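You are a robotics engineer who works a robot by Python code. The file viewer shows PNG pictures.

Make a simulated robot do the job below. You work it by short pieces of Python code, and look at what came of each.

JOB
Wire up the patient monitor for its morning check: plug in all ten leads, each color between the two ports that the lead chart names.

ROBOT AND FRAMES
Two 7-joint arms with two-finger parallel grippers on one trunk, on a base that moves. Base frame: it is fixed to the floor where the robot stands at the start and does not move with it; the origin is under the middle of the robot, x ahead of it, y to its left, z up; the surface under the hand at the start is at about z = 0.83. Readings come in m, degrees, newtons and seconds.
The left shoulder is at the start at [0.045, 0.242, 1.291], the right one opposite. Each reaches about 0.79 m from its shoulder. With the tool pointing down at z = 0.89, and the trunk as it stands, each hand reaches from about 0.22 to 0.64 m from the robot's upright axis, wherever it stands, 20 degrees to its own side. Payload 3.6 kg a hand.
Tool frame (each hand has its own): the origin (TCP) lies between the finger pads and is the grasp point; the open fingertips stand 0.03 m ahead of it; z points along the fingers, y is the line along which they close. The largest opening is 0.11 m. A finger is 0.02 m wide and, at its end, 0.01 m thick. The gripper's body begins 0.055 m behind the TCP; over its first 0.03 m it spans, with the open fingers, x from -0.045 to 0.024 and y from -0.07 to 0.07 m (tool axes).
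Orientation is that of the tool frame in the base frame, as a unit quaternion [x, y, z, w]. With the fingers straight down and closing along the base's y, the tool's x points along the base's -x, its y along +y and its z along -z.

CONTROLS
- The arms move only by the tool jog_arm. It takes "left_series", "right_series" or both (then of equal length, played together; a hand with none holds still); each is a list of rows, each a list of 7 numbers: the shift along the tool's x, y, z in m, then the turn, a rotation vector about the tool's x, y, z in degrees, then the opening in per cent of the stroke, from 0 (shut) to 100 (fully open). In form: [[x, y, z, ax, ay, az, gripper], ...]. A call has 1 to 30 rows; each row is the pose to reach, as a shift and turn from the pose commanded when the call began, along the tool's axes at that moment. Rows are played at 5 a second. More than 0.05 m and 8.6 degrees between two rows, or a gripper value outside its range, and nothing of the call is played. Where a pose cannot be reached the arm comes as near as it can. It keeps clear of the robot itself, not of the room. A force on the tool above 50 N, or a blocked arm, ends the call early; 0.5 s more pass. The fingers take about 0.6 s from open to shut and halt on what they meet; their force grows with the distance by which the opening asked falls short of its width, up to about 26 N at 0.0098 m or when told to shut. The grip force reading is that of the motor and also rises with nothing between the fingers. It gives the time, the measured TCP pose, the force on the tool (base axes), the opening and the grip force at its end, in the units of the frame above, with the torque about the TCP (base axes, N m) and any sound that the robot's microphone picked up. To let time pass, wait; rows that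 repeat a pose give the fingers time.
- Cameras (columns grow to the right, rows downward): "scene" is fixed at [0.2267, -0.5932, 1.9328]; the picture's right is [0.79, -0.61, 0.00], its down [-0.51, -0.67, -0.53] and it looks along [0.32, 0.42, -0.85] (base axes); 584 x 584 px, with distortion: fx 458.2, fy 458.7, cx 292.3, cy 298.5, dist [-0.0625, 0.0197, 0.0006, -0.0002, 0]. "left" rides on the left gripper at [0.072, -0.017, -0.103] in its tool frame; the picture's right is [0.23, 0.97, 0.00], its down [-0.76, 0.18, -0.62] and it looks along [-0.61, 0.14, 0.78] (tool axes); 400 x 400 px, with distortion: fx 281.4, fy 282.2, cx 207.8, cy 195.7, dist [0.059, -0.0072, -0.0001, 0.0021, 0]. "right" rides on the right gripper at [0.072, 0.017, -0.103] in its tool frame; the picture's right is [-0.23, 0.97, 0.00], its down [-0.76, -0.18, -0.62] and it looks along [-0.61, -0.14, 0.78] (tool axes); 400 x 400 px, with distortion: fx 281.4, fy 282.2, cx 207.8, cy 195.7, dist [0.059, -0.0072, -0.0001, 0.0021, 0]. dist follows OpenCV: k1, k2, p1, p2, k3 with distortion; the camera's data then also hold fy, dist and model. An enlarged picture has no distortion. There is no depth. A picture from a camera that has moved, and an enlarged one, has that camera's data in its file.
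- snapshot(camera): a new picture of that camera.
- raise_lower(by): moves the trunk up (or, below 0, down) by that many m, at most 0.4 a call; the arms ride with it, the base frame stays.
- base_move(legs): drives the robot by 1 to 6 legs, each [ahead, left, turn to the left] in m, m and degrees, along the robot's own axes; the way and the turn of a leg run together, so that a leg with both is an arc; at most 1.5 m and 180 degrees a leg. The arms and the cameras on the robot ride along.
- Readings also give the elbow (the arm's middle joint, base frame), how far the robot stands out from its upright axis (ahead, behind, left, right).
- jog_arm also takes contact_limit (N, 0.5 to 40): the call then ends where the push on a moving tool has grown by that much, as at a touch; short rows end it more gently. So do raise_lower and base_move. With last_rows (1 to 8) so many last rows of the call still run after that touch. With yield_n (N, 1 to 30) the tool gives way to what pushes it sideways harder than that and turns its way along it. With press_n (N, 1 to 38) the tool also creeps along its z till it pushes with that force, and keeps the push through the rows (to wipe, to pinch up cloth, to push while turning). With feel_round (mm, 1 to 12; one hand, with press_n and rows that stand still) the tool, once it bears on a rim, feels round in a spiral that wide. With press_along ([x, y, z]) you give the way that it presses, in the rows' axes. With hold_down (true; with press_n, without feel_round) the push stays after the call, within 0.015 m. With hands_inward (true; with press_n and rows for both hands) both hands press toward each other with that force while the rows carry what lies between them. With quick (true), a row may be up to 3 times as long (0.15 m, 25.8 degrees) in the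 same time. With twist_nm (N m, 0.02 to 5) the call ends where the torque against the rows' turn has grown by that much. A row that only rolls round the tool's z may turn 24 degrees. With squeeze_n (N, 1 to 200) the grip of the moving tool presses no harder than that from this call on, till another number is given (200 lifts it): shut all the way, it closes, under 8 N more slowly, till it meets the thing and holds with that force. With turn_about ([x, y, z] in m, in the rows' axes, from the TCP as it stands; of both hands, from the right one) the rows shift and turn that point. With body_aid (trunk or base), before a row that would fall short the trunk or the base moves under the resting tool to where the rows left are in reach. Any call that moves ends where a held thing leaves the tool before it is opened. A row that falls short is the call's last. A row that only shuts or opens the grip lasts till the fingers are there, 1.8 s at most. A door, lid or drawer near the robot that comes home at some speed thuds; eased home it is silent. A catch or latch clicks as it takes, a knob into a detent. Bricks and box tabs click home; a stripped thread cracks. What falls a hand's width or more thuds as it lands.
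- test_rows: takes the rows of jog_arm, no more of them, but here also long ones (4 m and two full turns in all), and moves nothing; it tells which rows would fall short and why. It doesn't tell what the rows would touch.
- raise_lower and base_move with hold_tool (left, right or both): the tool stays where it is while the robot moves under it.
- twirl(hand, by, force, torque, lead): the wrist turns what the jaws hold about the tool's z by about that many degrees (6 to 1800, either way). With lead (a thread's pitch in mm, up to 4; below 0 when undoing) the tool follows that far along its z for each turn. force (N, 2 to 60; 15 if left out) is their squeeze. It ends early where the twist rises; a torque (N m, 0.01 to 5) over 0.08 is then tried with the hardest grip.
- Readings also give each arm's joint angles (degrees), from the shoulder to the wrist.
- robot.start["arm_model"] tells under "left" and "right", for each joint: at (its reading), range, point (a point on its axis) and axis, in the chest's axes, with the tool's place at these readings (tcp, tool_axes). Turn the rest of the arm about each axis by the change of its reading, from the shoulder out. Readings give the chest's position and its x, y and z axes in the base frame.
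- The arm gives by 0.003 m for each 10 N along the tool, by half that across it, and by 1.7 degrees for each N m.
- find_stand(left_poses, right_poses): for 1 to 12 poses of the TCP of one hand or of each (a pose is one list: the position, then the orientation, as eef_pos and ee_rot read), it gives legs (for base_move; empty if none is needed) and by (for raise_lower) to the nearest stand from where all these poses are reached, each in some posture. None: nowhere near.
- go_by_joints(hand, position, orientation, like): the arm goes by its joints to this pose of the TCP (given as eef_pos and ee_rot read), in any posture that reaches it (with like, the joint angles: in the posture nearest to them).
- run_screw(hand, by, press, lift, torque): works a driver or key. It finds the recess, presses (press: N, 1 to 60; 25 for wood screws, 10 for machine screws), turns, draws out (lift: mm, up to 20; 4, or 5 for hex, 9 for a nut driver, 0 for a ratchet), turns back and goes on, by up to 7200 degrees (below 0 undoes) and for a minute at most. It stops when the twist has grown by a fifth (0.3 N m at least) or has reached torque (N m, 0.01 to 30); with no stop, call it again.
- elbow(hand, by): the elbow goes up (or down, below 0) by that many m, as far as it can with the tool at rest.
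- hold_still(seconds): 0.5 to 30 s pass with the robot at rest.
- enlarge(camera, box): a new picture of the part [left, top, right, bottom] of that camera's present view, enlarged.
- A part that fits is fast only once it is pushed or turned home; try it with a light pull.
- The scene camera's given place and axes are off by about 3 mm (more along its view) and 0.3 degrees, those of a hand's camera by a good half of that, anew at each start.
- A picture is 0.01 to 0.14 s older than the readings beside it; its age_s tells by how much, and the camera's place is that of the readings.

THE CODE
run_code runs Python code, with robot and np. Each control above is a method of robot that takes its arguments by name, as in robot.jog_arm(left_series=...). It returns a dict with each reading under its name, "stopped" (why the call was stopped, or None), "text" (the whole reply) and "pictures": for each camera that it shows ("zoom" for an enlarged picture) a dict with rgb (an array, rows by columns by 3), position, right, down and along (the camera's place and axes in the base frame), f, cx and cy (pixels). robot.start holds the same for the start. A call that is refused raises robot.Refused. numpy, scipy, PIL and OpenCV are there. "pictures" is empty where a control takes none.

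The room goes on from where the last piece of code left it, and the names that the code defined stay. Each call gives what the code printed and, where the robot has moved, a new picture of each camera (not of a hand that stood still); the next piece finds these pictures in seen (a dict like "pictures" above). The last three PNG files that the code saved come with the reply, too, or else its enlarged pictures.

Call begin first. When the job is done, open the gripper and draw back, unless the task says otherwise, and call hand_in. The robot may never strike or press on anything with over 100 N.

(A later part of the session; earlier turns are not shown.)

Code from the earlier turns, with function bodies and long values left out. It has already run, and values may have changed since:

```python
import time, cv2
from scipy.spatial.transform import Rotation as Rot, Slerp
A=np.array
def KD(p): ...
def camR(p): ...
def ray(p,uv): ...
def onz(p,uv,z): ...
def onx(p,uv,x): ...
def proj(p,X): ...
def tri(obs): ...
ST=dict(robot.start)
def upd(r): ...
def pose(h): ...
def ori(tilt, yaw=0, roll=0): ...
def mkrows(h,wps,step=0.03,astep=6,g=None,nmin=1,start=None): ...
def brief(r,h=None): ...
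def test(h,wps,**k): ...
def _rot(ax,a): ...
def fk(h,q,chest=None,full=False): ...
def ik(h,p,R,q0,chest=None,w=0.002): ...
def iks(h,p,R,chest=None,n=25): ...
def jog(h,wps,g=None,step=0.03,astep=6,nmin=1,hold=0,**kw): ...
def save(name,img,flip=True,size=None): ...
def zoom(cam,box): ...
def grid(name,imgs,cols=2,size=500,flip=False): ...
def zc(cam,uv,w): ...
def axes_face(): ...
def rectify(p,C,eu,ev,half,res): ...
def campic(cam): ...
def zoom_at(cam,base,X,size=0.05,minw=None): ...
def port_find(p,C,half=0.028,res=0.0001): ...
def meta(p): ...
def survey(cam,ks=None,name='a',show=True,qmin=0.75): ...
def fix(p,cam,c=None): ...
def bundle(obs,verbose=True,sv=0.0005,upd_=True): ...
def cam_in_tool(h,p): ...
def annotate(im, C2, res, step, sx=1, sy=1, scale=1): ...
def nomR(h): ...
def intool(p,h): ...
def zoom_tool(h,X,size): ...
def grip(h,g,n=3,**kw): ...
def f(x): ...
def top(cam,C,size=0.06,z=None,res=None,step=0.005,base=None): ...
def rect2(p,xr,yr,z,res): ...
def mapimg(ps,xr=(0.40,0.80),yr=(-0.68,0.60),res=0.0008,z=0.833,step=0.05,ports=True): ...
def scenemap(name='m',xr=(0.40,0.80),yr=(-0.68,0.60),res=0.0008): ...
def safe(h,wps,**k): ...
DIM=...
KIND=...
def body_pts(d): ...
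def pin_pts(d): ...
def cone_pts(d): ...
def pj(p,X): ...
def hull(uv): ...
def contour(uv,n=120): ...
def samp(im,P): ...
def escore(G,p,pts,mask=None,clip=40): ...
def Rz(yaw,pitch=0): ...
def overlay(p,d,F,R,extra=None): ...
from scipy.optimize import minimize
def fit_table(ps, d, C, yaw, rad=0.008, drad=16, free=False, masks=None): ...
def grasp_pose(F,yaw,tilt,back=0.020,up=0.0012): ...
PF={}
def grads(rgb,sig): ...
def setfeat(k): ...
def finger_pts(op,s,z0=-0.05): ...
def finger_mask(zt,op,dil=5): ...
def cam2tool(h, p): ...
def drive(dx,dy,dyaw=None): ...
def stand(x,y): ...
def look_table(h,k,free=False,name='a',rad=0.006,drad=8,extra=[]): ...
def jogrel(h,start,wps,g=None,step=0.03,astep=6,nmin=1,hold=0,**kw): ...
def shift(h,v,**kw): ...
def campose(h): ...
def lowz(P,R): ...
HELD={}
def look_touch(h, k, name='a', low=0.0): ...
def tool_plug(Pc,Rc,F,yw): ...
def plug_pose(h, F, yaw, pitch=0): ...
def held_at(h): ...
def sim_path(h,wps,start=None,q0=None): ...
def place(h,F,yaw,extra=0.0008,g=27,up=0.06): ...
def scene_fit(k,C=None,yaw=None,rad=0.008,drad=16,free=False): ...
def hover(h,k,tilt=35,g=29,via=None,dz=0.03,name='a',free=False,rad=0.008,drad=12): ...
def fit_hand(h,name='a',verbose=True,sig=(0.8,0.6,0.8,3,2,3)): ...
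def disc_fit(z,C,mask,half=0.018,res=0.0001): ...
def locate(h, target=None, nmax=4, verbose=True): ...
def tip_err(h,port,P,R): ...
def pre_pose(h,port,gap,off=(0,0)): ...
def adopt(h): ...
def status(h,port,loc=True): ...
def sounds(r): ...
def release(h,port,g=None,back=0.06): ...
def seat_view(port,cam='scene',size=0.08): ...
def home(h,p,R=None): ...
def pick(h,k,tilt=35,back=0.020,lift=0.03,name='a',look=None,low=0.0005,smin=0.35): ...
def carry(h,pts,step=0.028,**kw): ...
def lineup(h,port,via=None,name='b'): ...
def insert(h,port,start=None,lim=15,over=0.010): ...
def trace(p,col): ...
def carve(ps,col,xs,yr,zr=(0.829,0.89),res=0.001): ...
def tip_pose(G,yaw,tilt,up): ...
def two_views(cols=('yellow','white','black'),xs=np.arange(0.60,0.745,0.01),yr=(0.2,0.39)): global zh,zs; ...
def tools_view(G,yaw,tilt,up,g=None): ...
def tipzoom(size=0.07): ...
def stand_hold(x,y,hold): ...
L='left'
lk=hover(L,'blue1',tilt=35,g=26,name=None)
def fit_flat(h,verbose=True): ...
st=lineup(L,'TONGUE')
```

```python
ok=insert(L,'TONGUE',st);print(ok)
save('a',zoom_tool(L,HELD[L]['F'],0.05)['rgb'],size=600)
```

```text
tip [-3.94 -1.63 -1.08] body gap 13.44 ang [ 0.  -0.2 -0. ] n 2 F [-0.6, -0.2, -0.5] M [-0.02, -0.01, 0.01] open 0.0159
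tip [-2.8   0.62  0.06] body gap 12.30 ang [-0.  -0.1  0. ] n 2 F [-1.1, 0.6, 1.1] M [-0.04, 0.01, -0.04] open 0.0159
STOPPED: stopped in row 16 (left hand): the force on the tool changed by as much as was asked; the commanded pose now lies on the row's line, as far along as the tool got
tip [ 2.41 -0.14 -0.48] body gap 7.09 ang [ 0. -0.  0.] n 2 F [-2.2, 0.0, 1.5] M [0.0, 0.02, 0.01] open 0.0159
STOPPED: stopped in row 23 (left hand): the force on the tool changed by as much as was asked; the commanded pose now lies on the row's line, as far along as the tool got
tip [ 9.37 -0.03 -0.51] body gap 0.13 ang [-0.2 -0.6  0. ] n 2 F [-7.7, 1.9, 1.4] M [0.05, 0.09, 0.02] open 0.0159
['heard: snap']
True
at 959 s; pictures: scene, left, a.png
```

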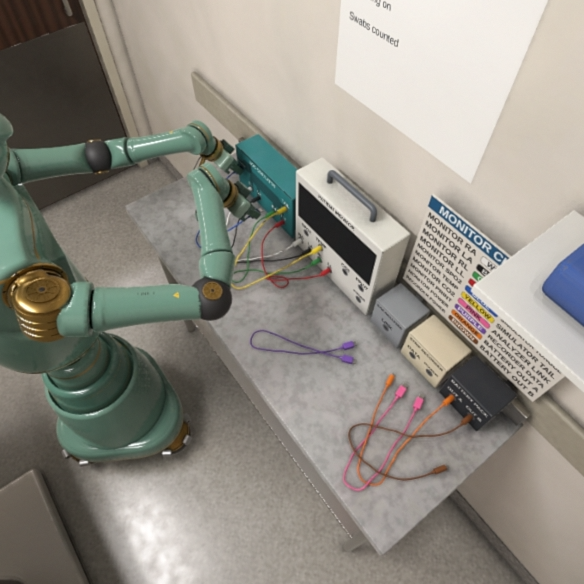

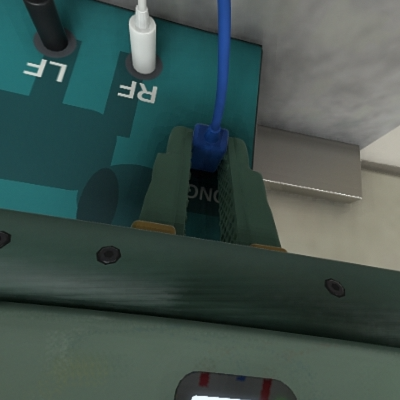

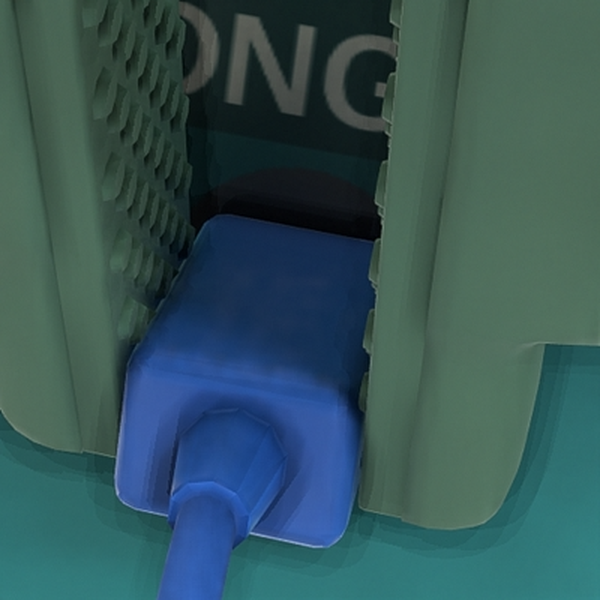

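```python
release(L,'TONGUE')
safe(L,[(A([0.62,0.46,1.06]),ori(35,0)),(A([0.48,0.72,1.12]),ori(35,0))],hold=1)
h='right'
carry(h,[(0.68,0.10,0.985,0),(0.70,0.075,0.96,0)],step=0.015)
st=lineup(h,'SPO2');brief({},h)
```

```text
released TONGUE blue1 []
carried (array([0.6976, 0.0742, 0.9575]), np.float64(-0.17616861999826885)) F [-1.0, 0.3, 0.0] elbow [0.3616, -0.1277, 1.1035] []
locate [('SPO2', 32, 0.07), ('LA', 78, 0.06), ('RA', 91, 0.07), ('TEMP', 91, 0.14)] cam shift [-0.36 -0.32 -0.02] true-tcp [-0.58 -1.13 -0.86]
(array([-10.9107,   0.1267,   2.1399]), array([ 0.2284, -0.3524,  0.041 ]))
right p [0.7248 0.07   0.9527] F [-0.9, 0.7, -0.8] M [-0.01, -0.04, 0.02] open 0.0159 gf 26.0 elb [0.3806, -0.0936, 1.091] q [74.5, 31.2, -66.2, 76.2, 69.7, -82.9, 66.7]
at 970 s; pictures: scene, right, left, b.png
```

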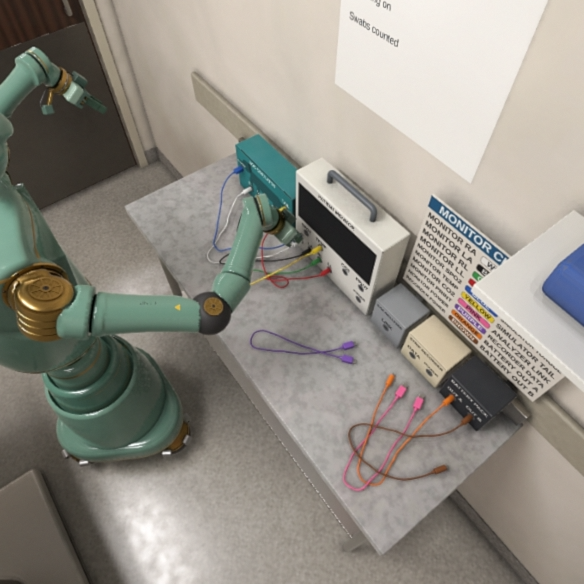

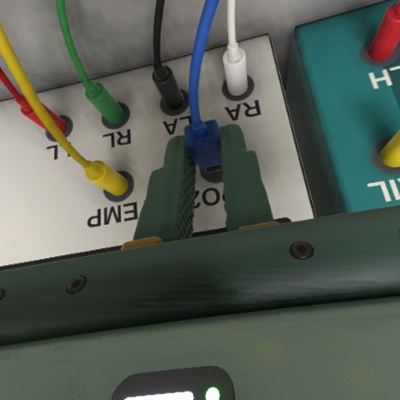

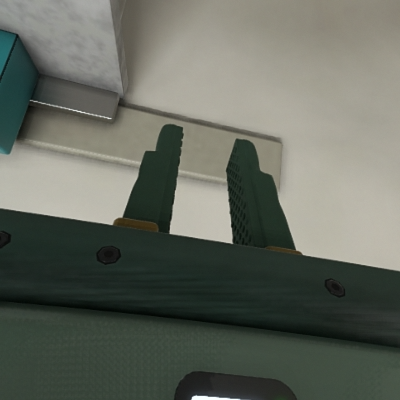

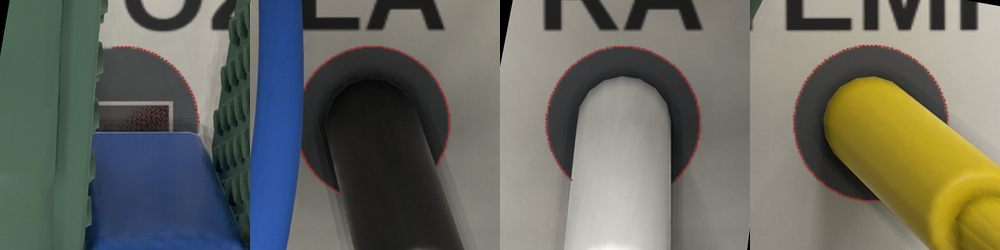

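```python
ok=insert(h,'SPO2',st);print(ok)
if ok:
    release(h,'SPO2')
    safe(h,[(A([0.60,0.0,1.06]),ori(35,0)),(A([0.48,-0.18,1.12]),ori(35,0))],hold=1)
    grid('a',[seat_view('TONGUE'),seat_view('SPO2')],size=500)
    scenemap('m')
```

```text
tip [-3.97 -0.05 -0.5 ] body gap 13.47 ang [-0.2  0.4  0.2] n 4 F [0.2, 0.7, -1.1] M [-0.02, 0.0, -0.02] open 0.0159
STOPPED: stopped in row 16 (right hand): the force on the tool changed by as much as was asked; the commanded pose now lies on the row's line, as far along as the tool got
tip [ 1.1   1.38 -0.09] body gap 8.40 ang [ 0.3 -0.  -0.2] n 4 F [-2.7, 0.8, 0.3] M [0.02, 0.04, 0.0] open 0.0159
NOT IN
False
at 975 s; pictures: scene, right, 1574_zoom.png, 1575_zoom.png, 1576_zoom.png
```

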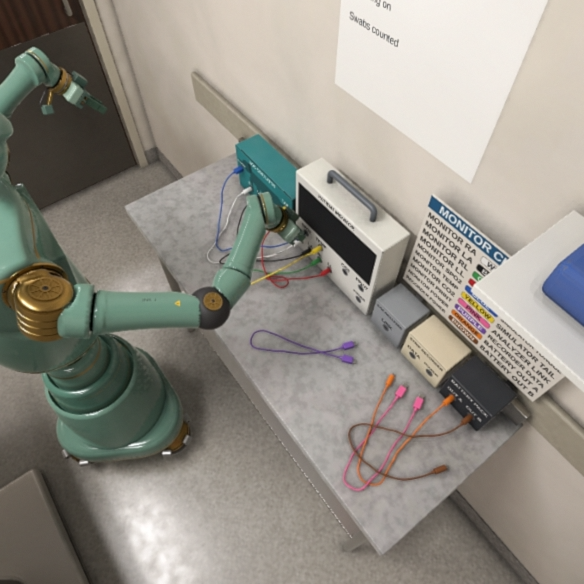

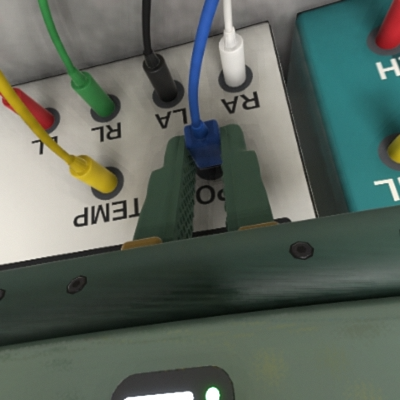

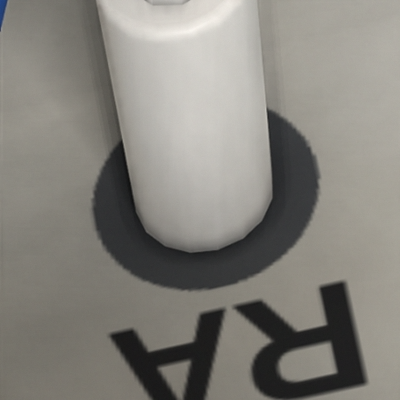

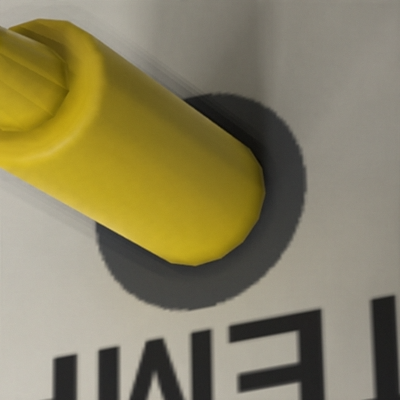

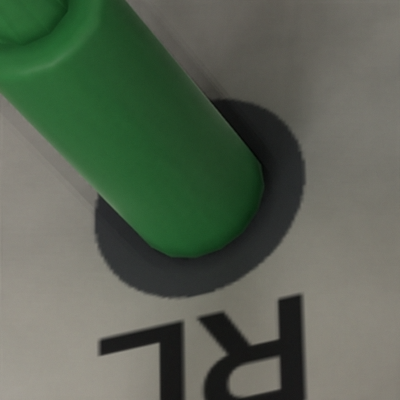

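```python
def retry(h,port,off=(0,0),lim=15,tries=3):
    ex,ey,ez=axes_face();d=DIM[KIND[HELD[h]['k'][:-1]]];s=[]
    Pt,Rt,e,n=status(h,port)
    for i in range(tries):
        if e[0]>=2.3: break
        P,R=pre_pose(h,port,0.001,off);P2,_=pre_pose(h,port,-0.006,off)
        r=jogrel(h,(Pt,Rt),[(Pt-ex*0.002,Rt),(P,R),(P2,R)],step=0.0007,contact_limit=7);s+=[x for x in sounds(r) if 'heard' in x]
        Pt,Rt,e,n=status(h,port)
    if e[0]<2.3: print('NOT IN');return False
    gap=d['pin']-e[0]/1000
    r=shift(h,ex*min(gap+0.0065,0.017),step=0.0006,contact_limit=lim);s+=[x for x in sounds(r) if 'heard' in x]
    Pt,Rt,e,n=status(h,port);print(s)
    return bool(s) and d['pin']*1000-e[0]<1.2
ok=retry(h,'SPO2',tries=2);print(ok)
save('a',zoom_tool(h,HELD[h]['F'],0.05)['rgb'],size=600)
```

```text
tip [ 1.11  1.38 -0.09] body gap 8.39 ang [ 0.3 -0.  -0.2] n 4 F [-2.7, 0.8, 0.3] M [0.02, 0.04, 0.0] open 0.0159
tip [ 4.35 -0.63 -0.13] body gap 5.15 ang [-0.3 -0.2  0.3] n 4 F [-7.0, 0.1, -0.3] M [0.0, 0.17, -0.01] open 0.0159
STOPPED: stopped in row 20 (right hand): the force on the tool changed by as much as was asked; the commanded pose now lies on the row's line, as far along as the tool got
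tip [10.02 -0.42 -0.27] body gap -0.52 ang [-0.4 -0.9  0.2] n 4 F [-10.0, -0.6, 0.3] M [-0.02, 0.19, -0.02] open 0.0159
['heard: snap']
True
at 983 s; pictures: scene, right, a.png
```

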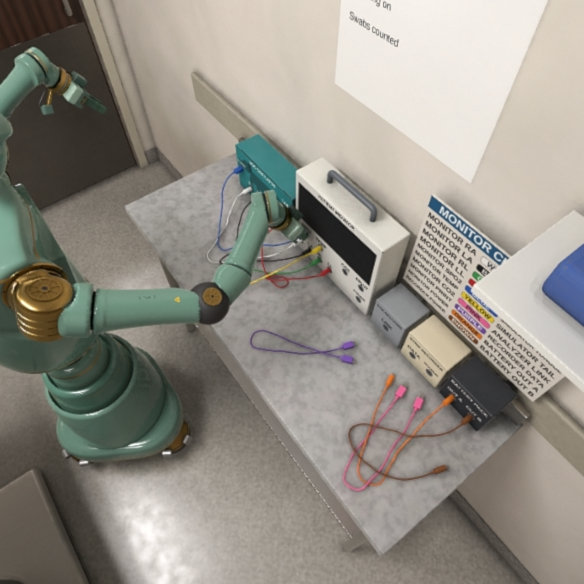

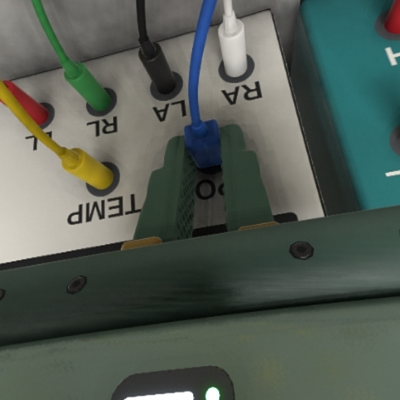

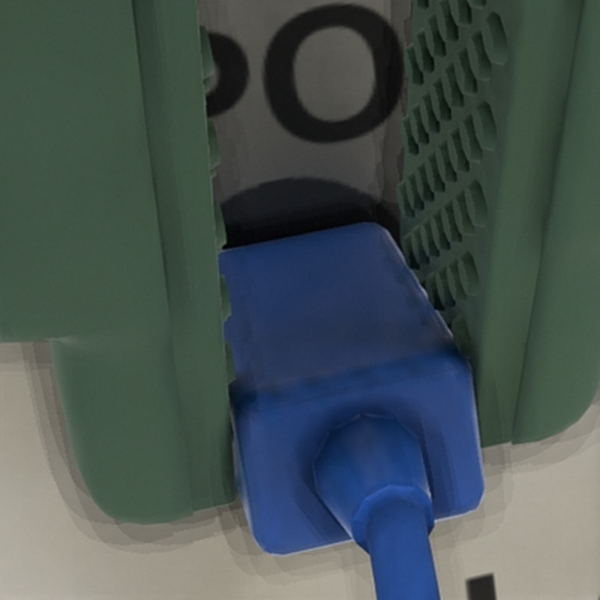

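```python
release(h,'SPO2')
safe(h,[(A([0.60,0.05,1.06]),ori(35,0)),(A([0.44,0.05,1.15]),ori(35,0))],hold=1)
grid('a',[seat_view('TONGUE'),seat_view('SPO2')],size=500)
scenemap('m',(0.38,0.82),(-0.70,0.05),0.0006)
```

```text
released SPO2 blue2 []
at 991 s; pictures: scene, right, a.png, m.png
```

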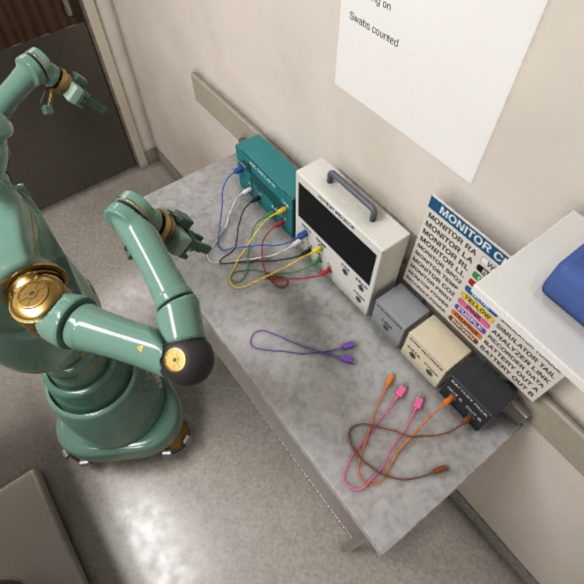

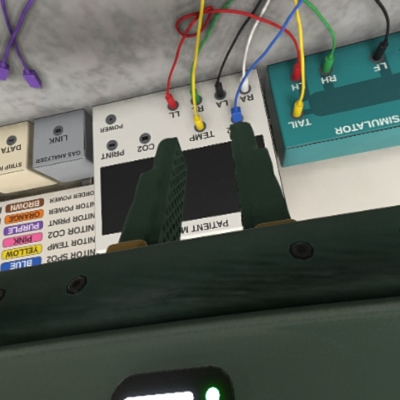

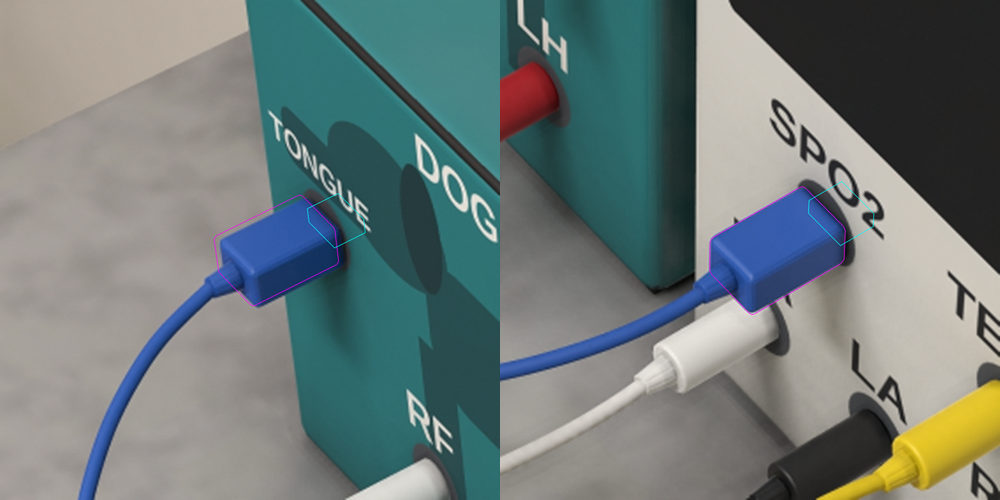

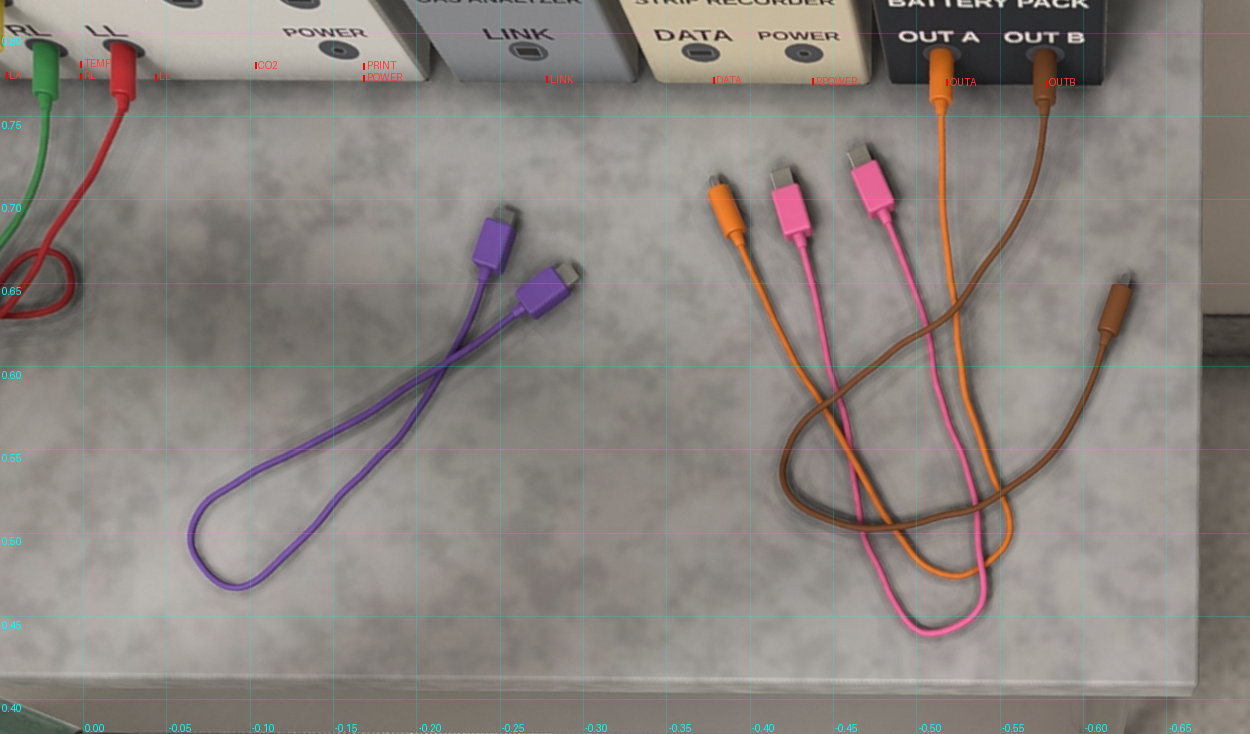

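```python
o1,_=scene_fit('purple1');o2,_=scene_fit('purple2')
safe('right',[(A([0.44,-0.15,1.14]),ori(35,0))],hold=1)
safe(L,[(A([0.46,0.60,1.12]),ori(35,0))],hold=1)
stand(0.05,-0.22)
brief({})
P,R=grasp_pose(*PF['purple1'],35);print(test(L,[(P+[0,0,0.08],R),(P,R)]))
grid('a',[o1,o2],size=400)
```

```text
scene purple1 [ 0.6512 -0.2878  0.8362] -54.1 0.89
scene purple2 [ 0.6839 -0.2522  0.8362] -19.1 0.84
base [0.0541, -0.2173, 0.1] None [0.438, 0.315, 0.608, 0.62]
left p [0.4645 0.096  1.1202] F [0.5, 0.0, 0.1] M [0.01, -0.01, 0.01] open 0.026 gf 0.0 elb [0.218, 0.317, 1.1397] q [55.3, 71.4, -22.3, 140.7, 113.4, -121.5, 96.7]
right p [ 0.4431 -0.6538  1.1411] F [0.4, -0.6, 0.2] M [0.04, 0.02, -0.01] open 0.026 gf 0.1 elb [0.0814, -0.7672, 1.2197] q [87.6, 102.8, -59.0, 130.5, 113.9, -87.9, 56.1]
every row is in reach
at 998 s; pictures: scene, right, left, a.png
```

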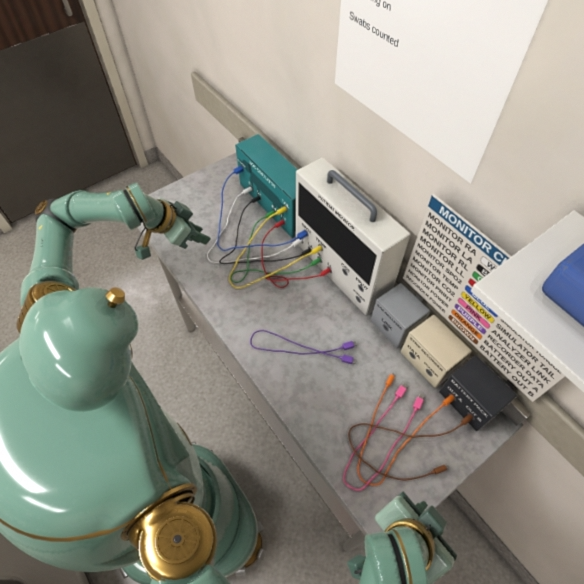

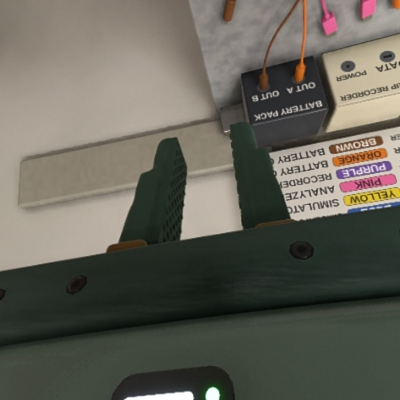

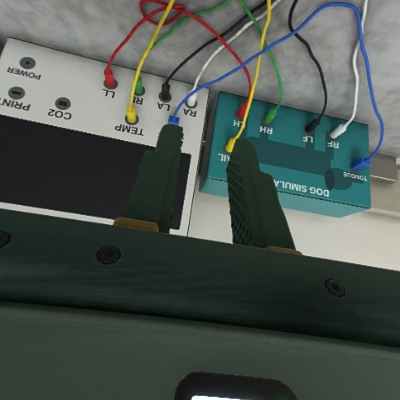

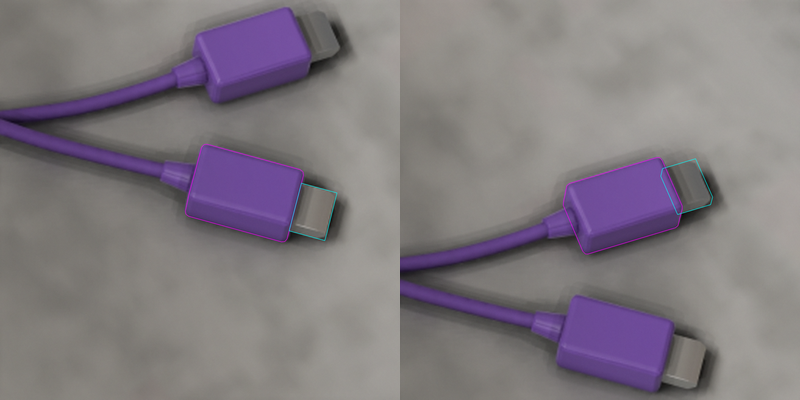

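```python
lk=hover(L,'purple1',tilt=35,g=21.5,name=None,via=[(A([0.55,-0.08,1.06]),ori(35,-30))])
pick(L,'purple1',tilt=35,look=lk,lift=0.03);brief({},L)
```

```text
purple1 F [ 0.6507 -0.2878  0.8362] yaw -54.7 score 0.79 moved [-0.5  0.1  0. ] cam-tcp [-1.   1.  -0.2] [ 0.12 -0.03  0.02]
touch low tcp 0.0011 dz -0.0008 [ 0.6491 -0.2877  0.8362] -54.3 0.61
open 0.0158 F [0.5, -1.3, 1.4]
in hand purple1 dx,dy,dz,pitch,yaw,roll [-0.56  0.13 -0.53  1.87  2.01  0.38] score 0.57 open 0.0158
left p [ 0.6342 -0.2638  0.8904] F [-0.9, 0.3, -0.8] M [-0.05, -0.02, 0.02] open 0.0158 gf 25.6 elb [0.3596, 0.0155, 0.9947] q [53.5, 2.1, -46.2, 74.2, 63.7, -84.3, 14.8]
at 1009 s; pictures: scene, left, a.png
```

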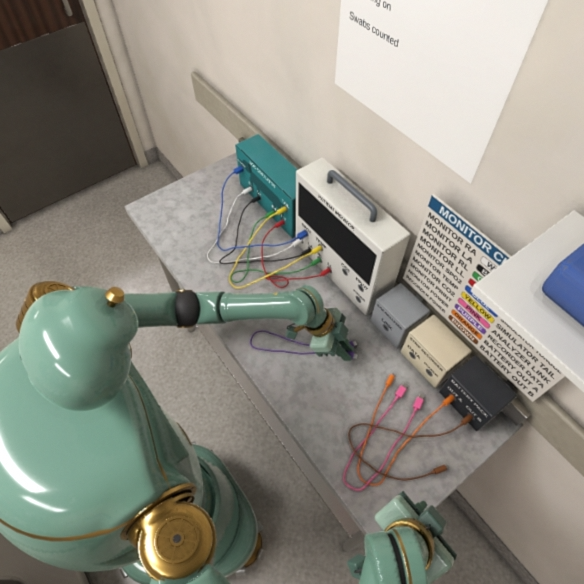

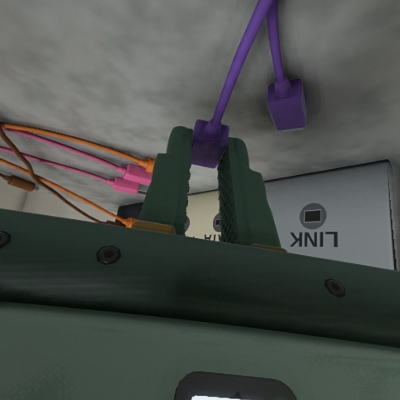

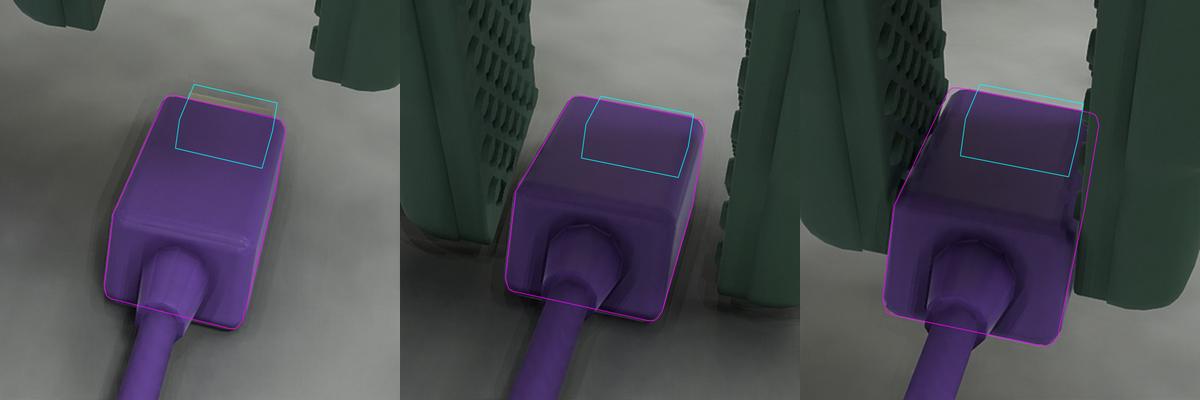

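```python
fit_flat(L)
carry(L,[(0.665,-0.26,0.885,-45),(0.70,-0.19,0.885,-28),(0.685,-0.11,0.875,-17)],step=0.015)
place(L,(0.675,-0.10),-17,g=24)
safe(L,[(A([0.56,0.02,1.05]),ori(35,-20))],hold=1)
scenemap('m',(0.38,0.82),(-0.50,0.15),0.0007)
```

```text
left purple1 dx,dy,dz,pitch [-0.27 -0.05 -0.68  2.02] score 0.54 old F [-9.05  0.76 36.26] new F [-9.23 -0.05 36.52]
carried (array([ 0.685 , -0.1115,  0.8762]), np.float64(-16.839869332693908)) F [-0.1, 0.3, -0.7] elbow [0.3324, 0.0887, 0.9769] []
at 1019 s; pictures: scene, left, m.png
```

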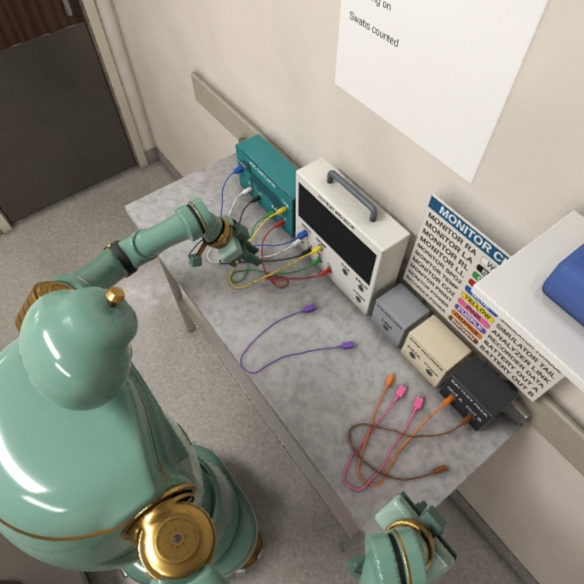

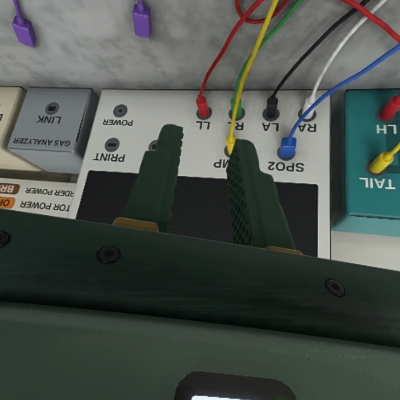

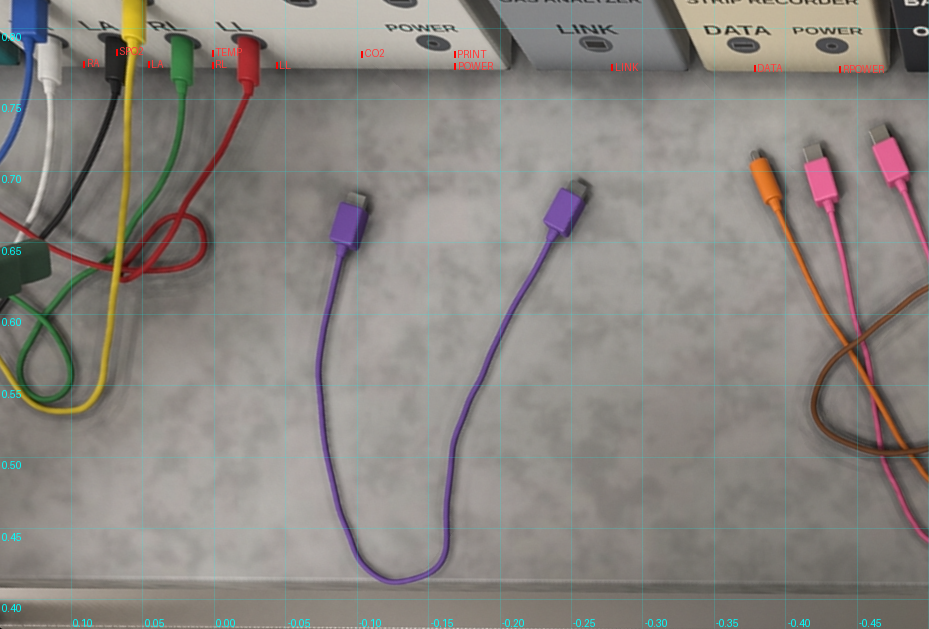

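```python
o2,_=scene_fit('purple2')
lk=hover(L,'purple2',tilt=35,g=24,name=None,via=[(A([0.60,-0.15,1.0]),ori(35,-22))])
pick(L,'purple2',tilt=35,look=lk,lift=0.02);fit_flat(L)
carry(L,[(0.69,-0.20,0.862,-15),(0.68,-0.145,0.86,-8)],step=0.012)
place(L,(0.675,-0.143),-8,g=22)
safe(L,[(A([0.56,-0.02,1.05]),ori(35,-10)),(A([0.48,0.14,1.12]),ori(35,0))],hold=1)
scenemap('m',(0.36,0.82),(-0.68,0.05),0.0007)
```

```text
scene purple2 [ 0.6821 -0.2527  0.8362] -28.6 0.85
purple2 F [ 0.6831 -0.2548  0.8362] yaw -29.2 score 0.73 moved [ 1.  -2.1  0. ] cam-tcp [ 0.8 -0.6 -0.1] [-0.02 -0.05  0.1 ]
touch low tcp 0.0005 dz -0.0002 [ 0.6823 -0.2531  0.8362] -29.1 0.71
open 0.016 F [0.7, -0.5, -0.1]
in hand purple2 dx,dy,dz,pitch,yaw,roll [ 0.19  0.07  0.68  1.37 -0.19  0.18] score 0.57 open 0.016
left purple2 dx,dy,dz,pitch [0.29 0.05 0.66 1.28] score 0.57 old F [-10.29   0.01  35.84] new F [-10.33   0.05  35.94]
carried (array([ 0.6795, -0.1458,  0.8592]), np.float64(-7.952221031863734)) F [-0.1, 0.7, -0.6] elbow [0.333, 0.0546, 0.9707] []
at 1040 s; pictures: scene, left, a.png, m.png
```

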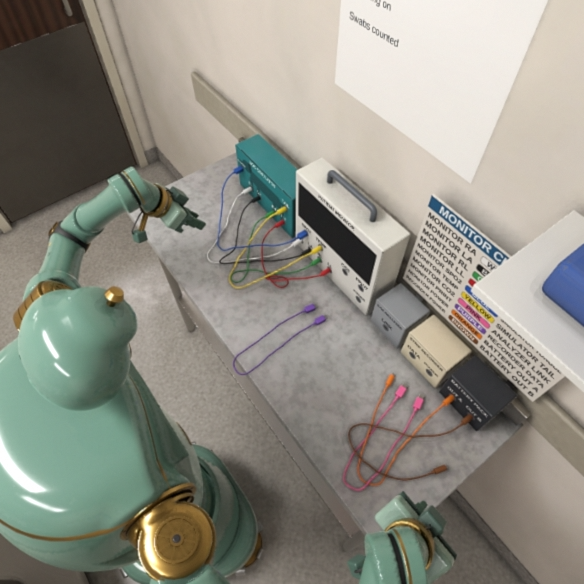

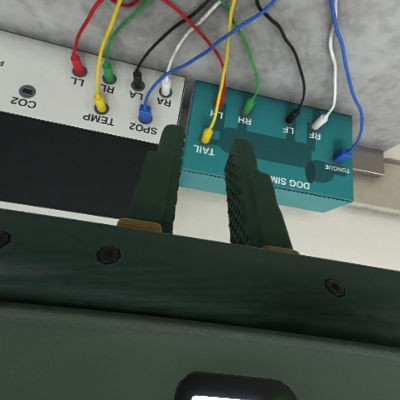

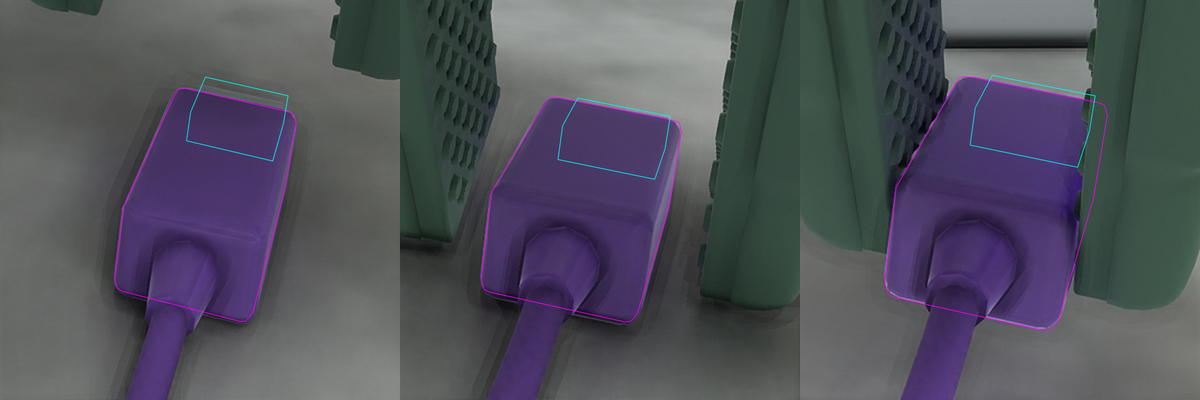

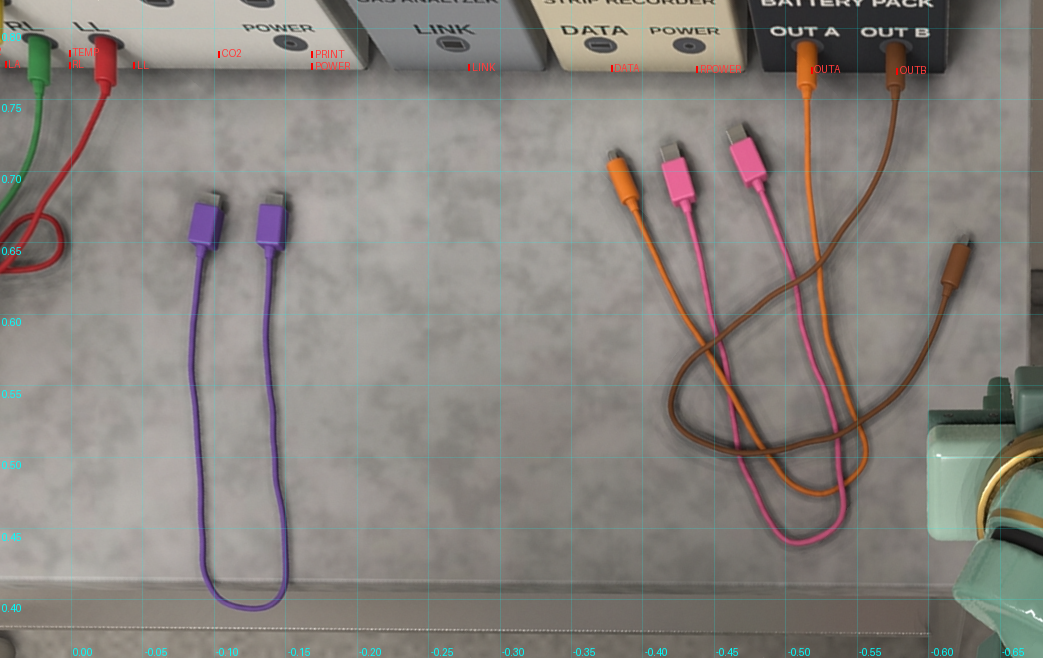

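```python
o1,_=scene_fit('purple1');o2,_=scene_fit('purple2');o3,_=scene_fit('brown1');o4,_=scene_fit('orange1')
o5,_=scene_fit('pink1',yaw=12,free=True);o6,_=scene_fit('pink2',yaw=22,free=True)
grid('b',[o1,o2,o3,o4,o5,o6],cols=3,size=400)
stand(0.05,-0.45)
h='right'
P,R=grasp_pose(*PF['brown1'],35);print(test(h,[(P+[0,0,0.08],R),(P,R)]))
brief({})
```

```text
scene purple1 [ 0.6737 -0.0986  0.8362] -11.5 0.84
scene purple2 [ 0.6735 -0.1435  0.8362] -6.0 0.84
scene brown1 [ 0.6457 -0.6233  0.8368] -18.8 0.6
scene orange1 [ 0.7044 -0.3813  0.8368] 22.6 0.89
{'L': np.float64(27.69), 'W': np.float64(16.84), 'H': np.float64(12.4)}
scene pink1 [ 0.7045 -0.4221  0.8362] 16.4 0.88
{'L': np.float64(27.07), 'W': np.float64(16.67), 'H': np.float64(13.82)}
scene pink2 [ 0.717  -0.4691  0.8369] 23.8 0.87
base [0.0463, -0.4454, 0.3] None [0.452, 0.317, 0.596, 0.619]
every row is in reach
left p [ 0.4746 -0.0863  1.1205] F [-0.8, 0.4, 0.9] M [0.04, -0.01, -0.03] open 0.0242 gf 0.0 elb [0.2171, 0.071, 1.0841] q [37.9, 61.6, 1.1, 134.6, 117.2, -135.5, 90.1]
right p [ 0.4384 -0.881   1.1409] F [0.4, 0.6, 0.3] M [-0.01, 0.0, -0.01] open 0.026 gf 0.1 elb [0.0799, -0.998, 1.2249] q [87.4, 102.8, -59.4, 130.6, 113.5, -87.4, 56.0]
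at 1043 s; pictures: scene, right, left, b.png
```

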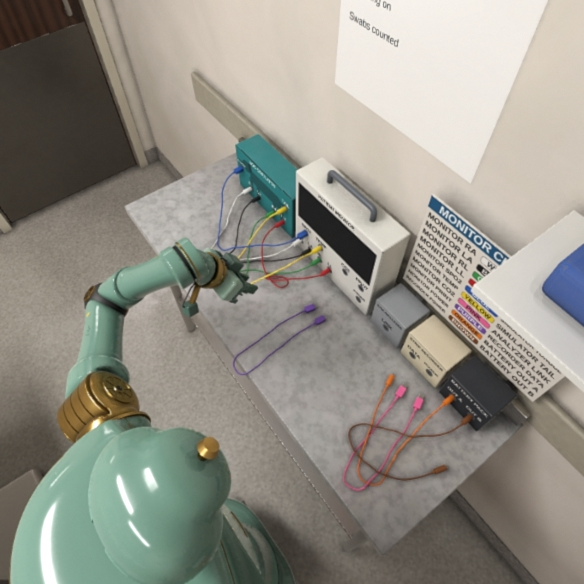

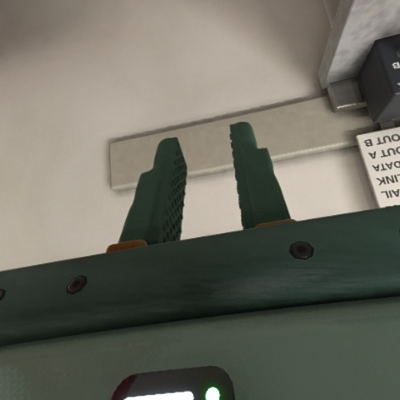

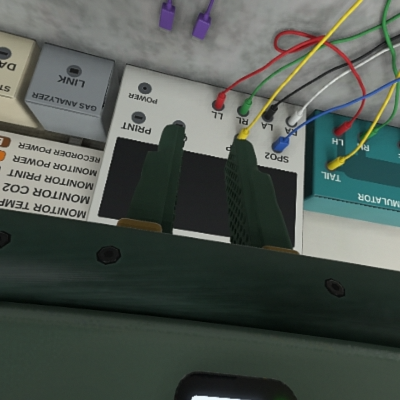

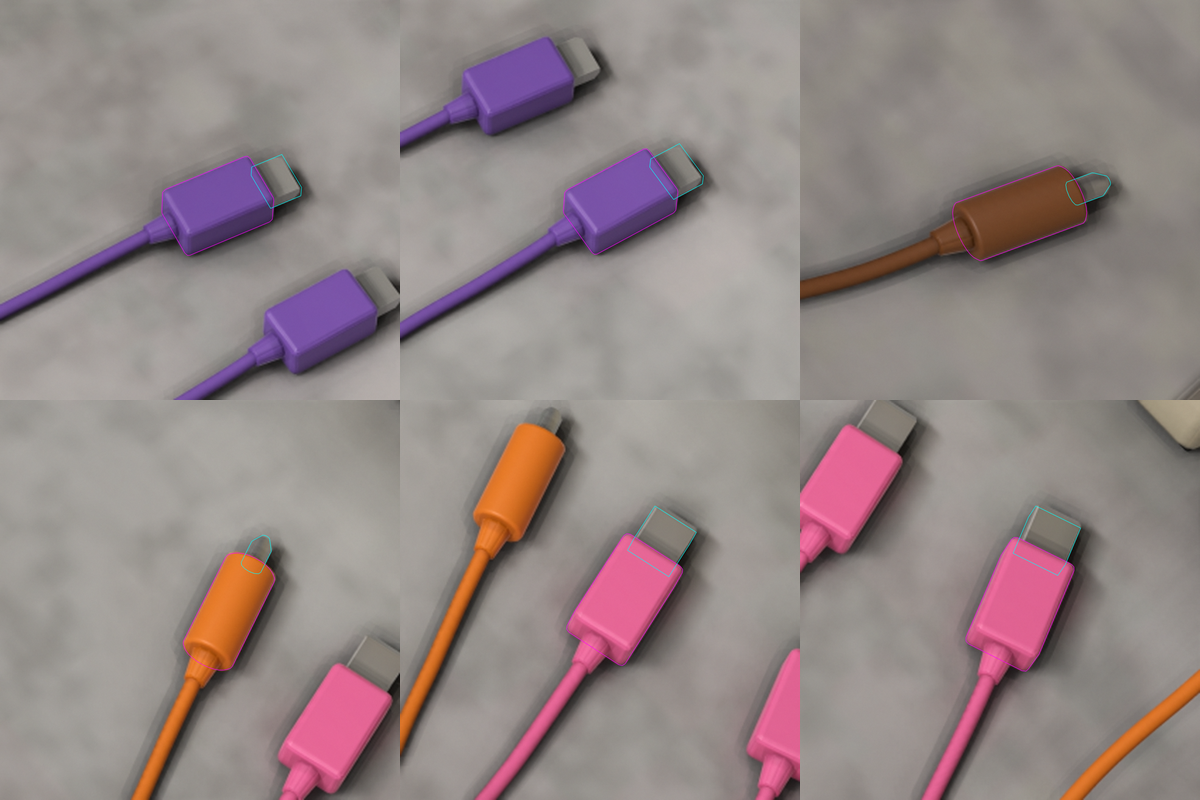

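```python
DIM['flatB'].update(L=0.0273,W=0.0166,H=0.0124)
lk=hover(h,'brown1',tilt=35,g=26,name=None,via=[(A([0.52,-0.70,1.06]),ori(35,-10))])
pick(h,'brown1',tilt=35,look=lk,lift=0.03);brief({},h)
```

```text
brown1 F [ 0.6448 -0.623   0.8368] yaw -18.9 score 0.54 moved [-0.9  0.3  0. ] cam-tcp [ 0.1 -0.7 -1.9] [ 0.04  0.24 -0.01]
touch low tcp 0.0014 dz 0.0007 [ 0.6458 -0.6236  0.8368] -18.8 0.51
open 0.0122 F [0.1, -0.4, 0.5]
in hand brown1 dx,dy,dz,pitch,yaw,roll [ 0.34 -0.    0.16  0.51  1.01  0.02] score 0.39 open 0.0122
right p [ 0.6192 -0.6135  0.8909] F [-0.2, 0.1, 0.4] M [-0.02, -0.01, -0.01] open 0.0122 gf 25.8 elb [0.3694, -0.8246, 1.0678] q [69.1, 31.6, -79.5, 97.9, 62.2, -102.7, 117.9]
at 1053 s; pictures: scene, right, a.png
```

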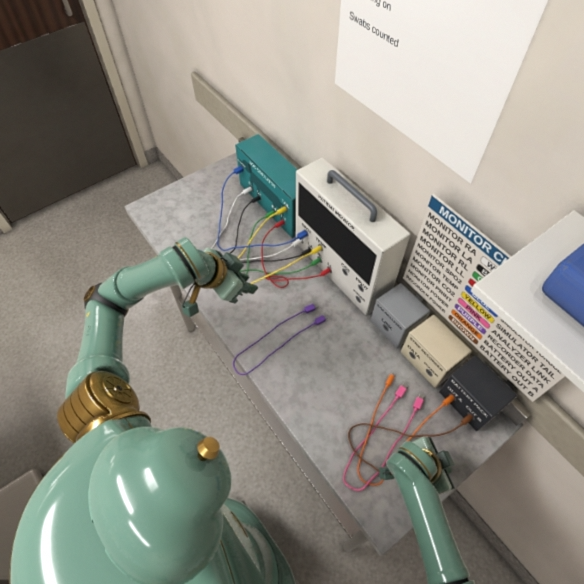

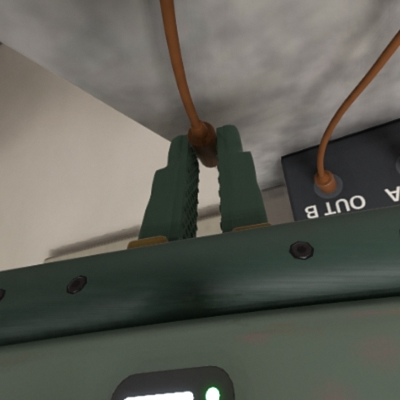

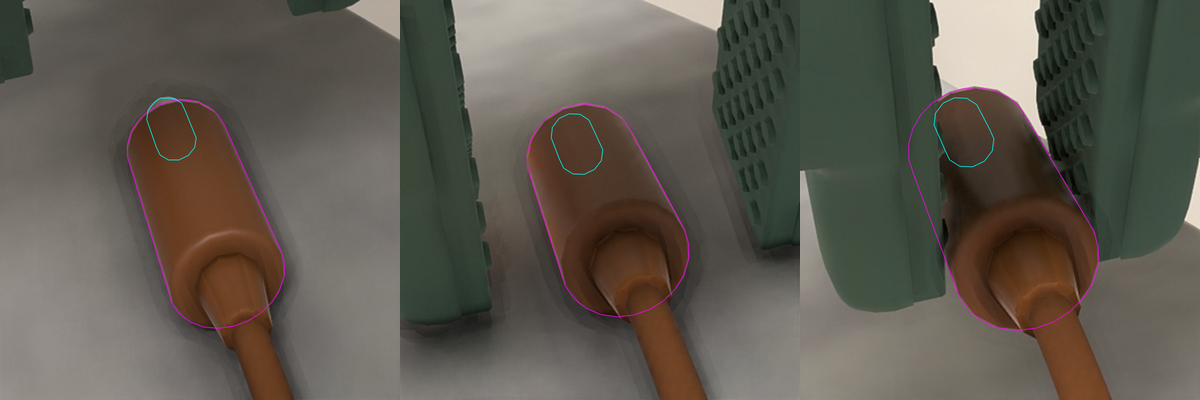

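```python
carry(h,[(0.64,-0.65,0.96,-18),(0.62,-0.76,1.02,-12),(0.60,-0.86,1.03,-10)],step=0.015)
scenemap('m',(0.36,0.82),(-0.90,-0.05),0.0007);brief({},h)
```

```text
carried (array([ 0.5987, -0.8622,  1.0292]), np.float64(-10.274247337210609)) F [0.4, 0.5, -0.1] elbow [0.2149, -0.983, 1.1717] []
right p [ 0.57   -0.8574  1.0529] F [0.4, 0.5, -0.1] M [-0.02, -0.02, 0.0] open 0.0122 gf 26.3 elb [0.2149, -0.983, 1.1717] q [73.7, 76.2, -60.6, 113.9, 87.4, -87.4, 74.1]
at 1058 s; pictures: scene, right, m.png
```

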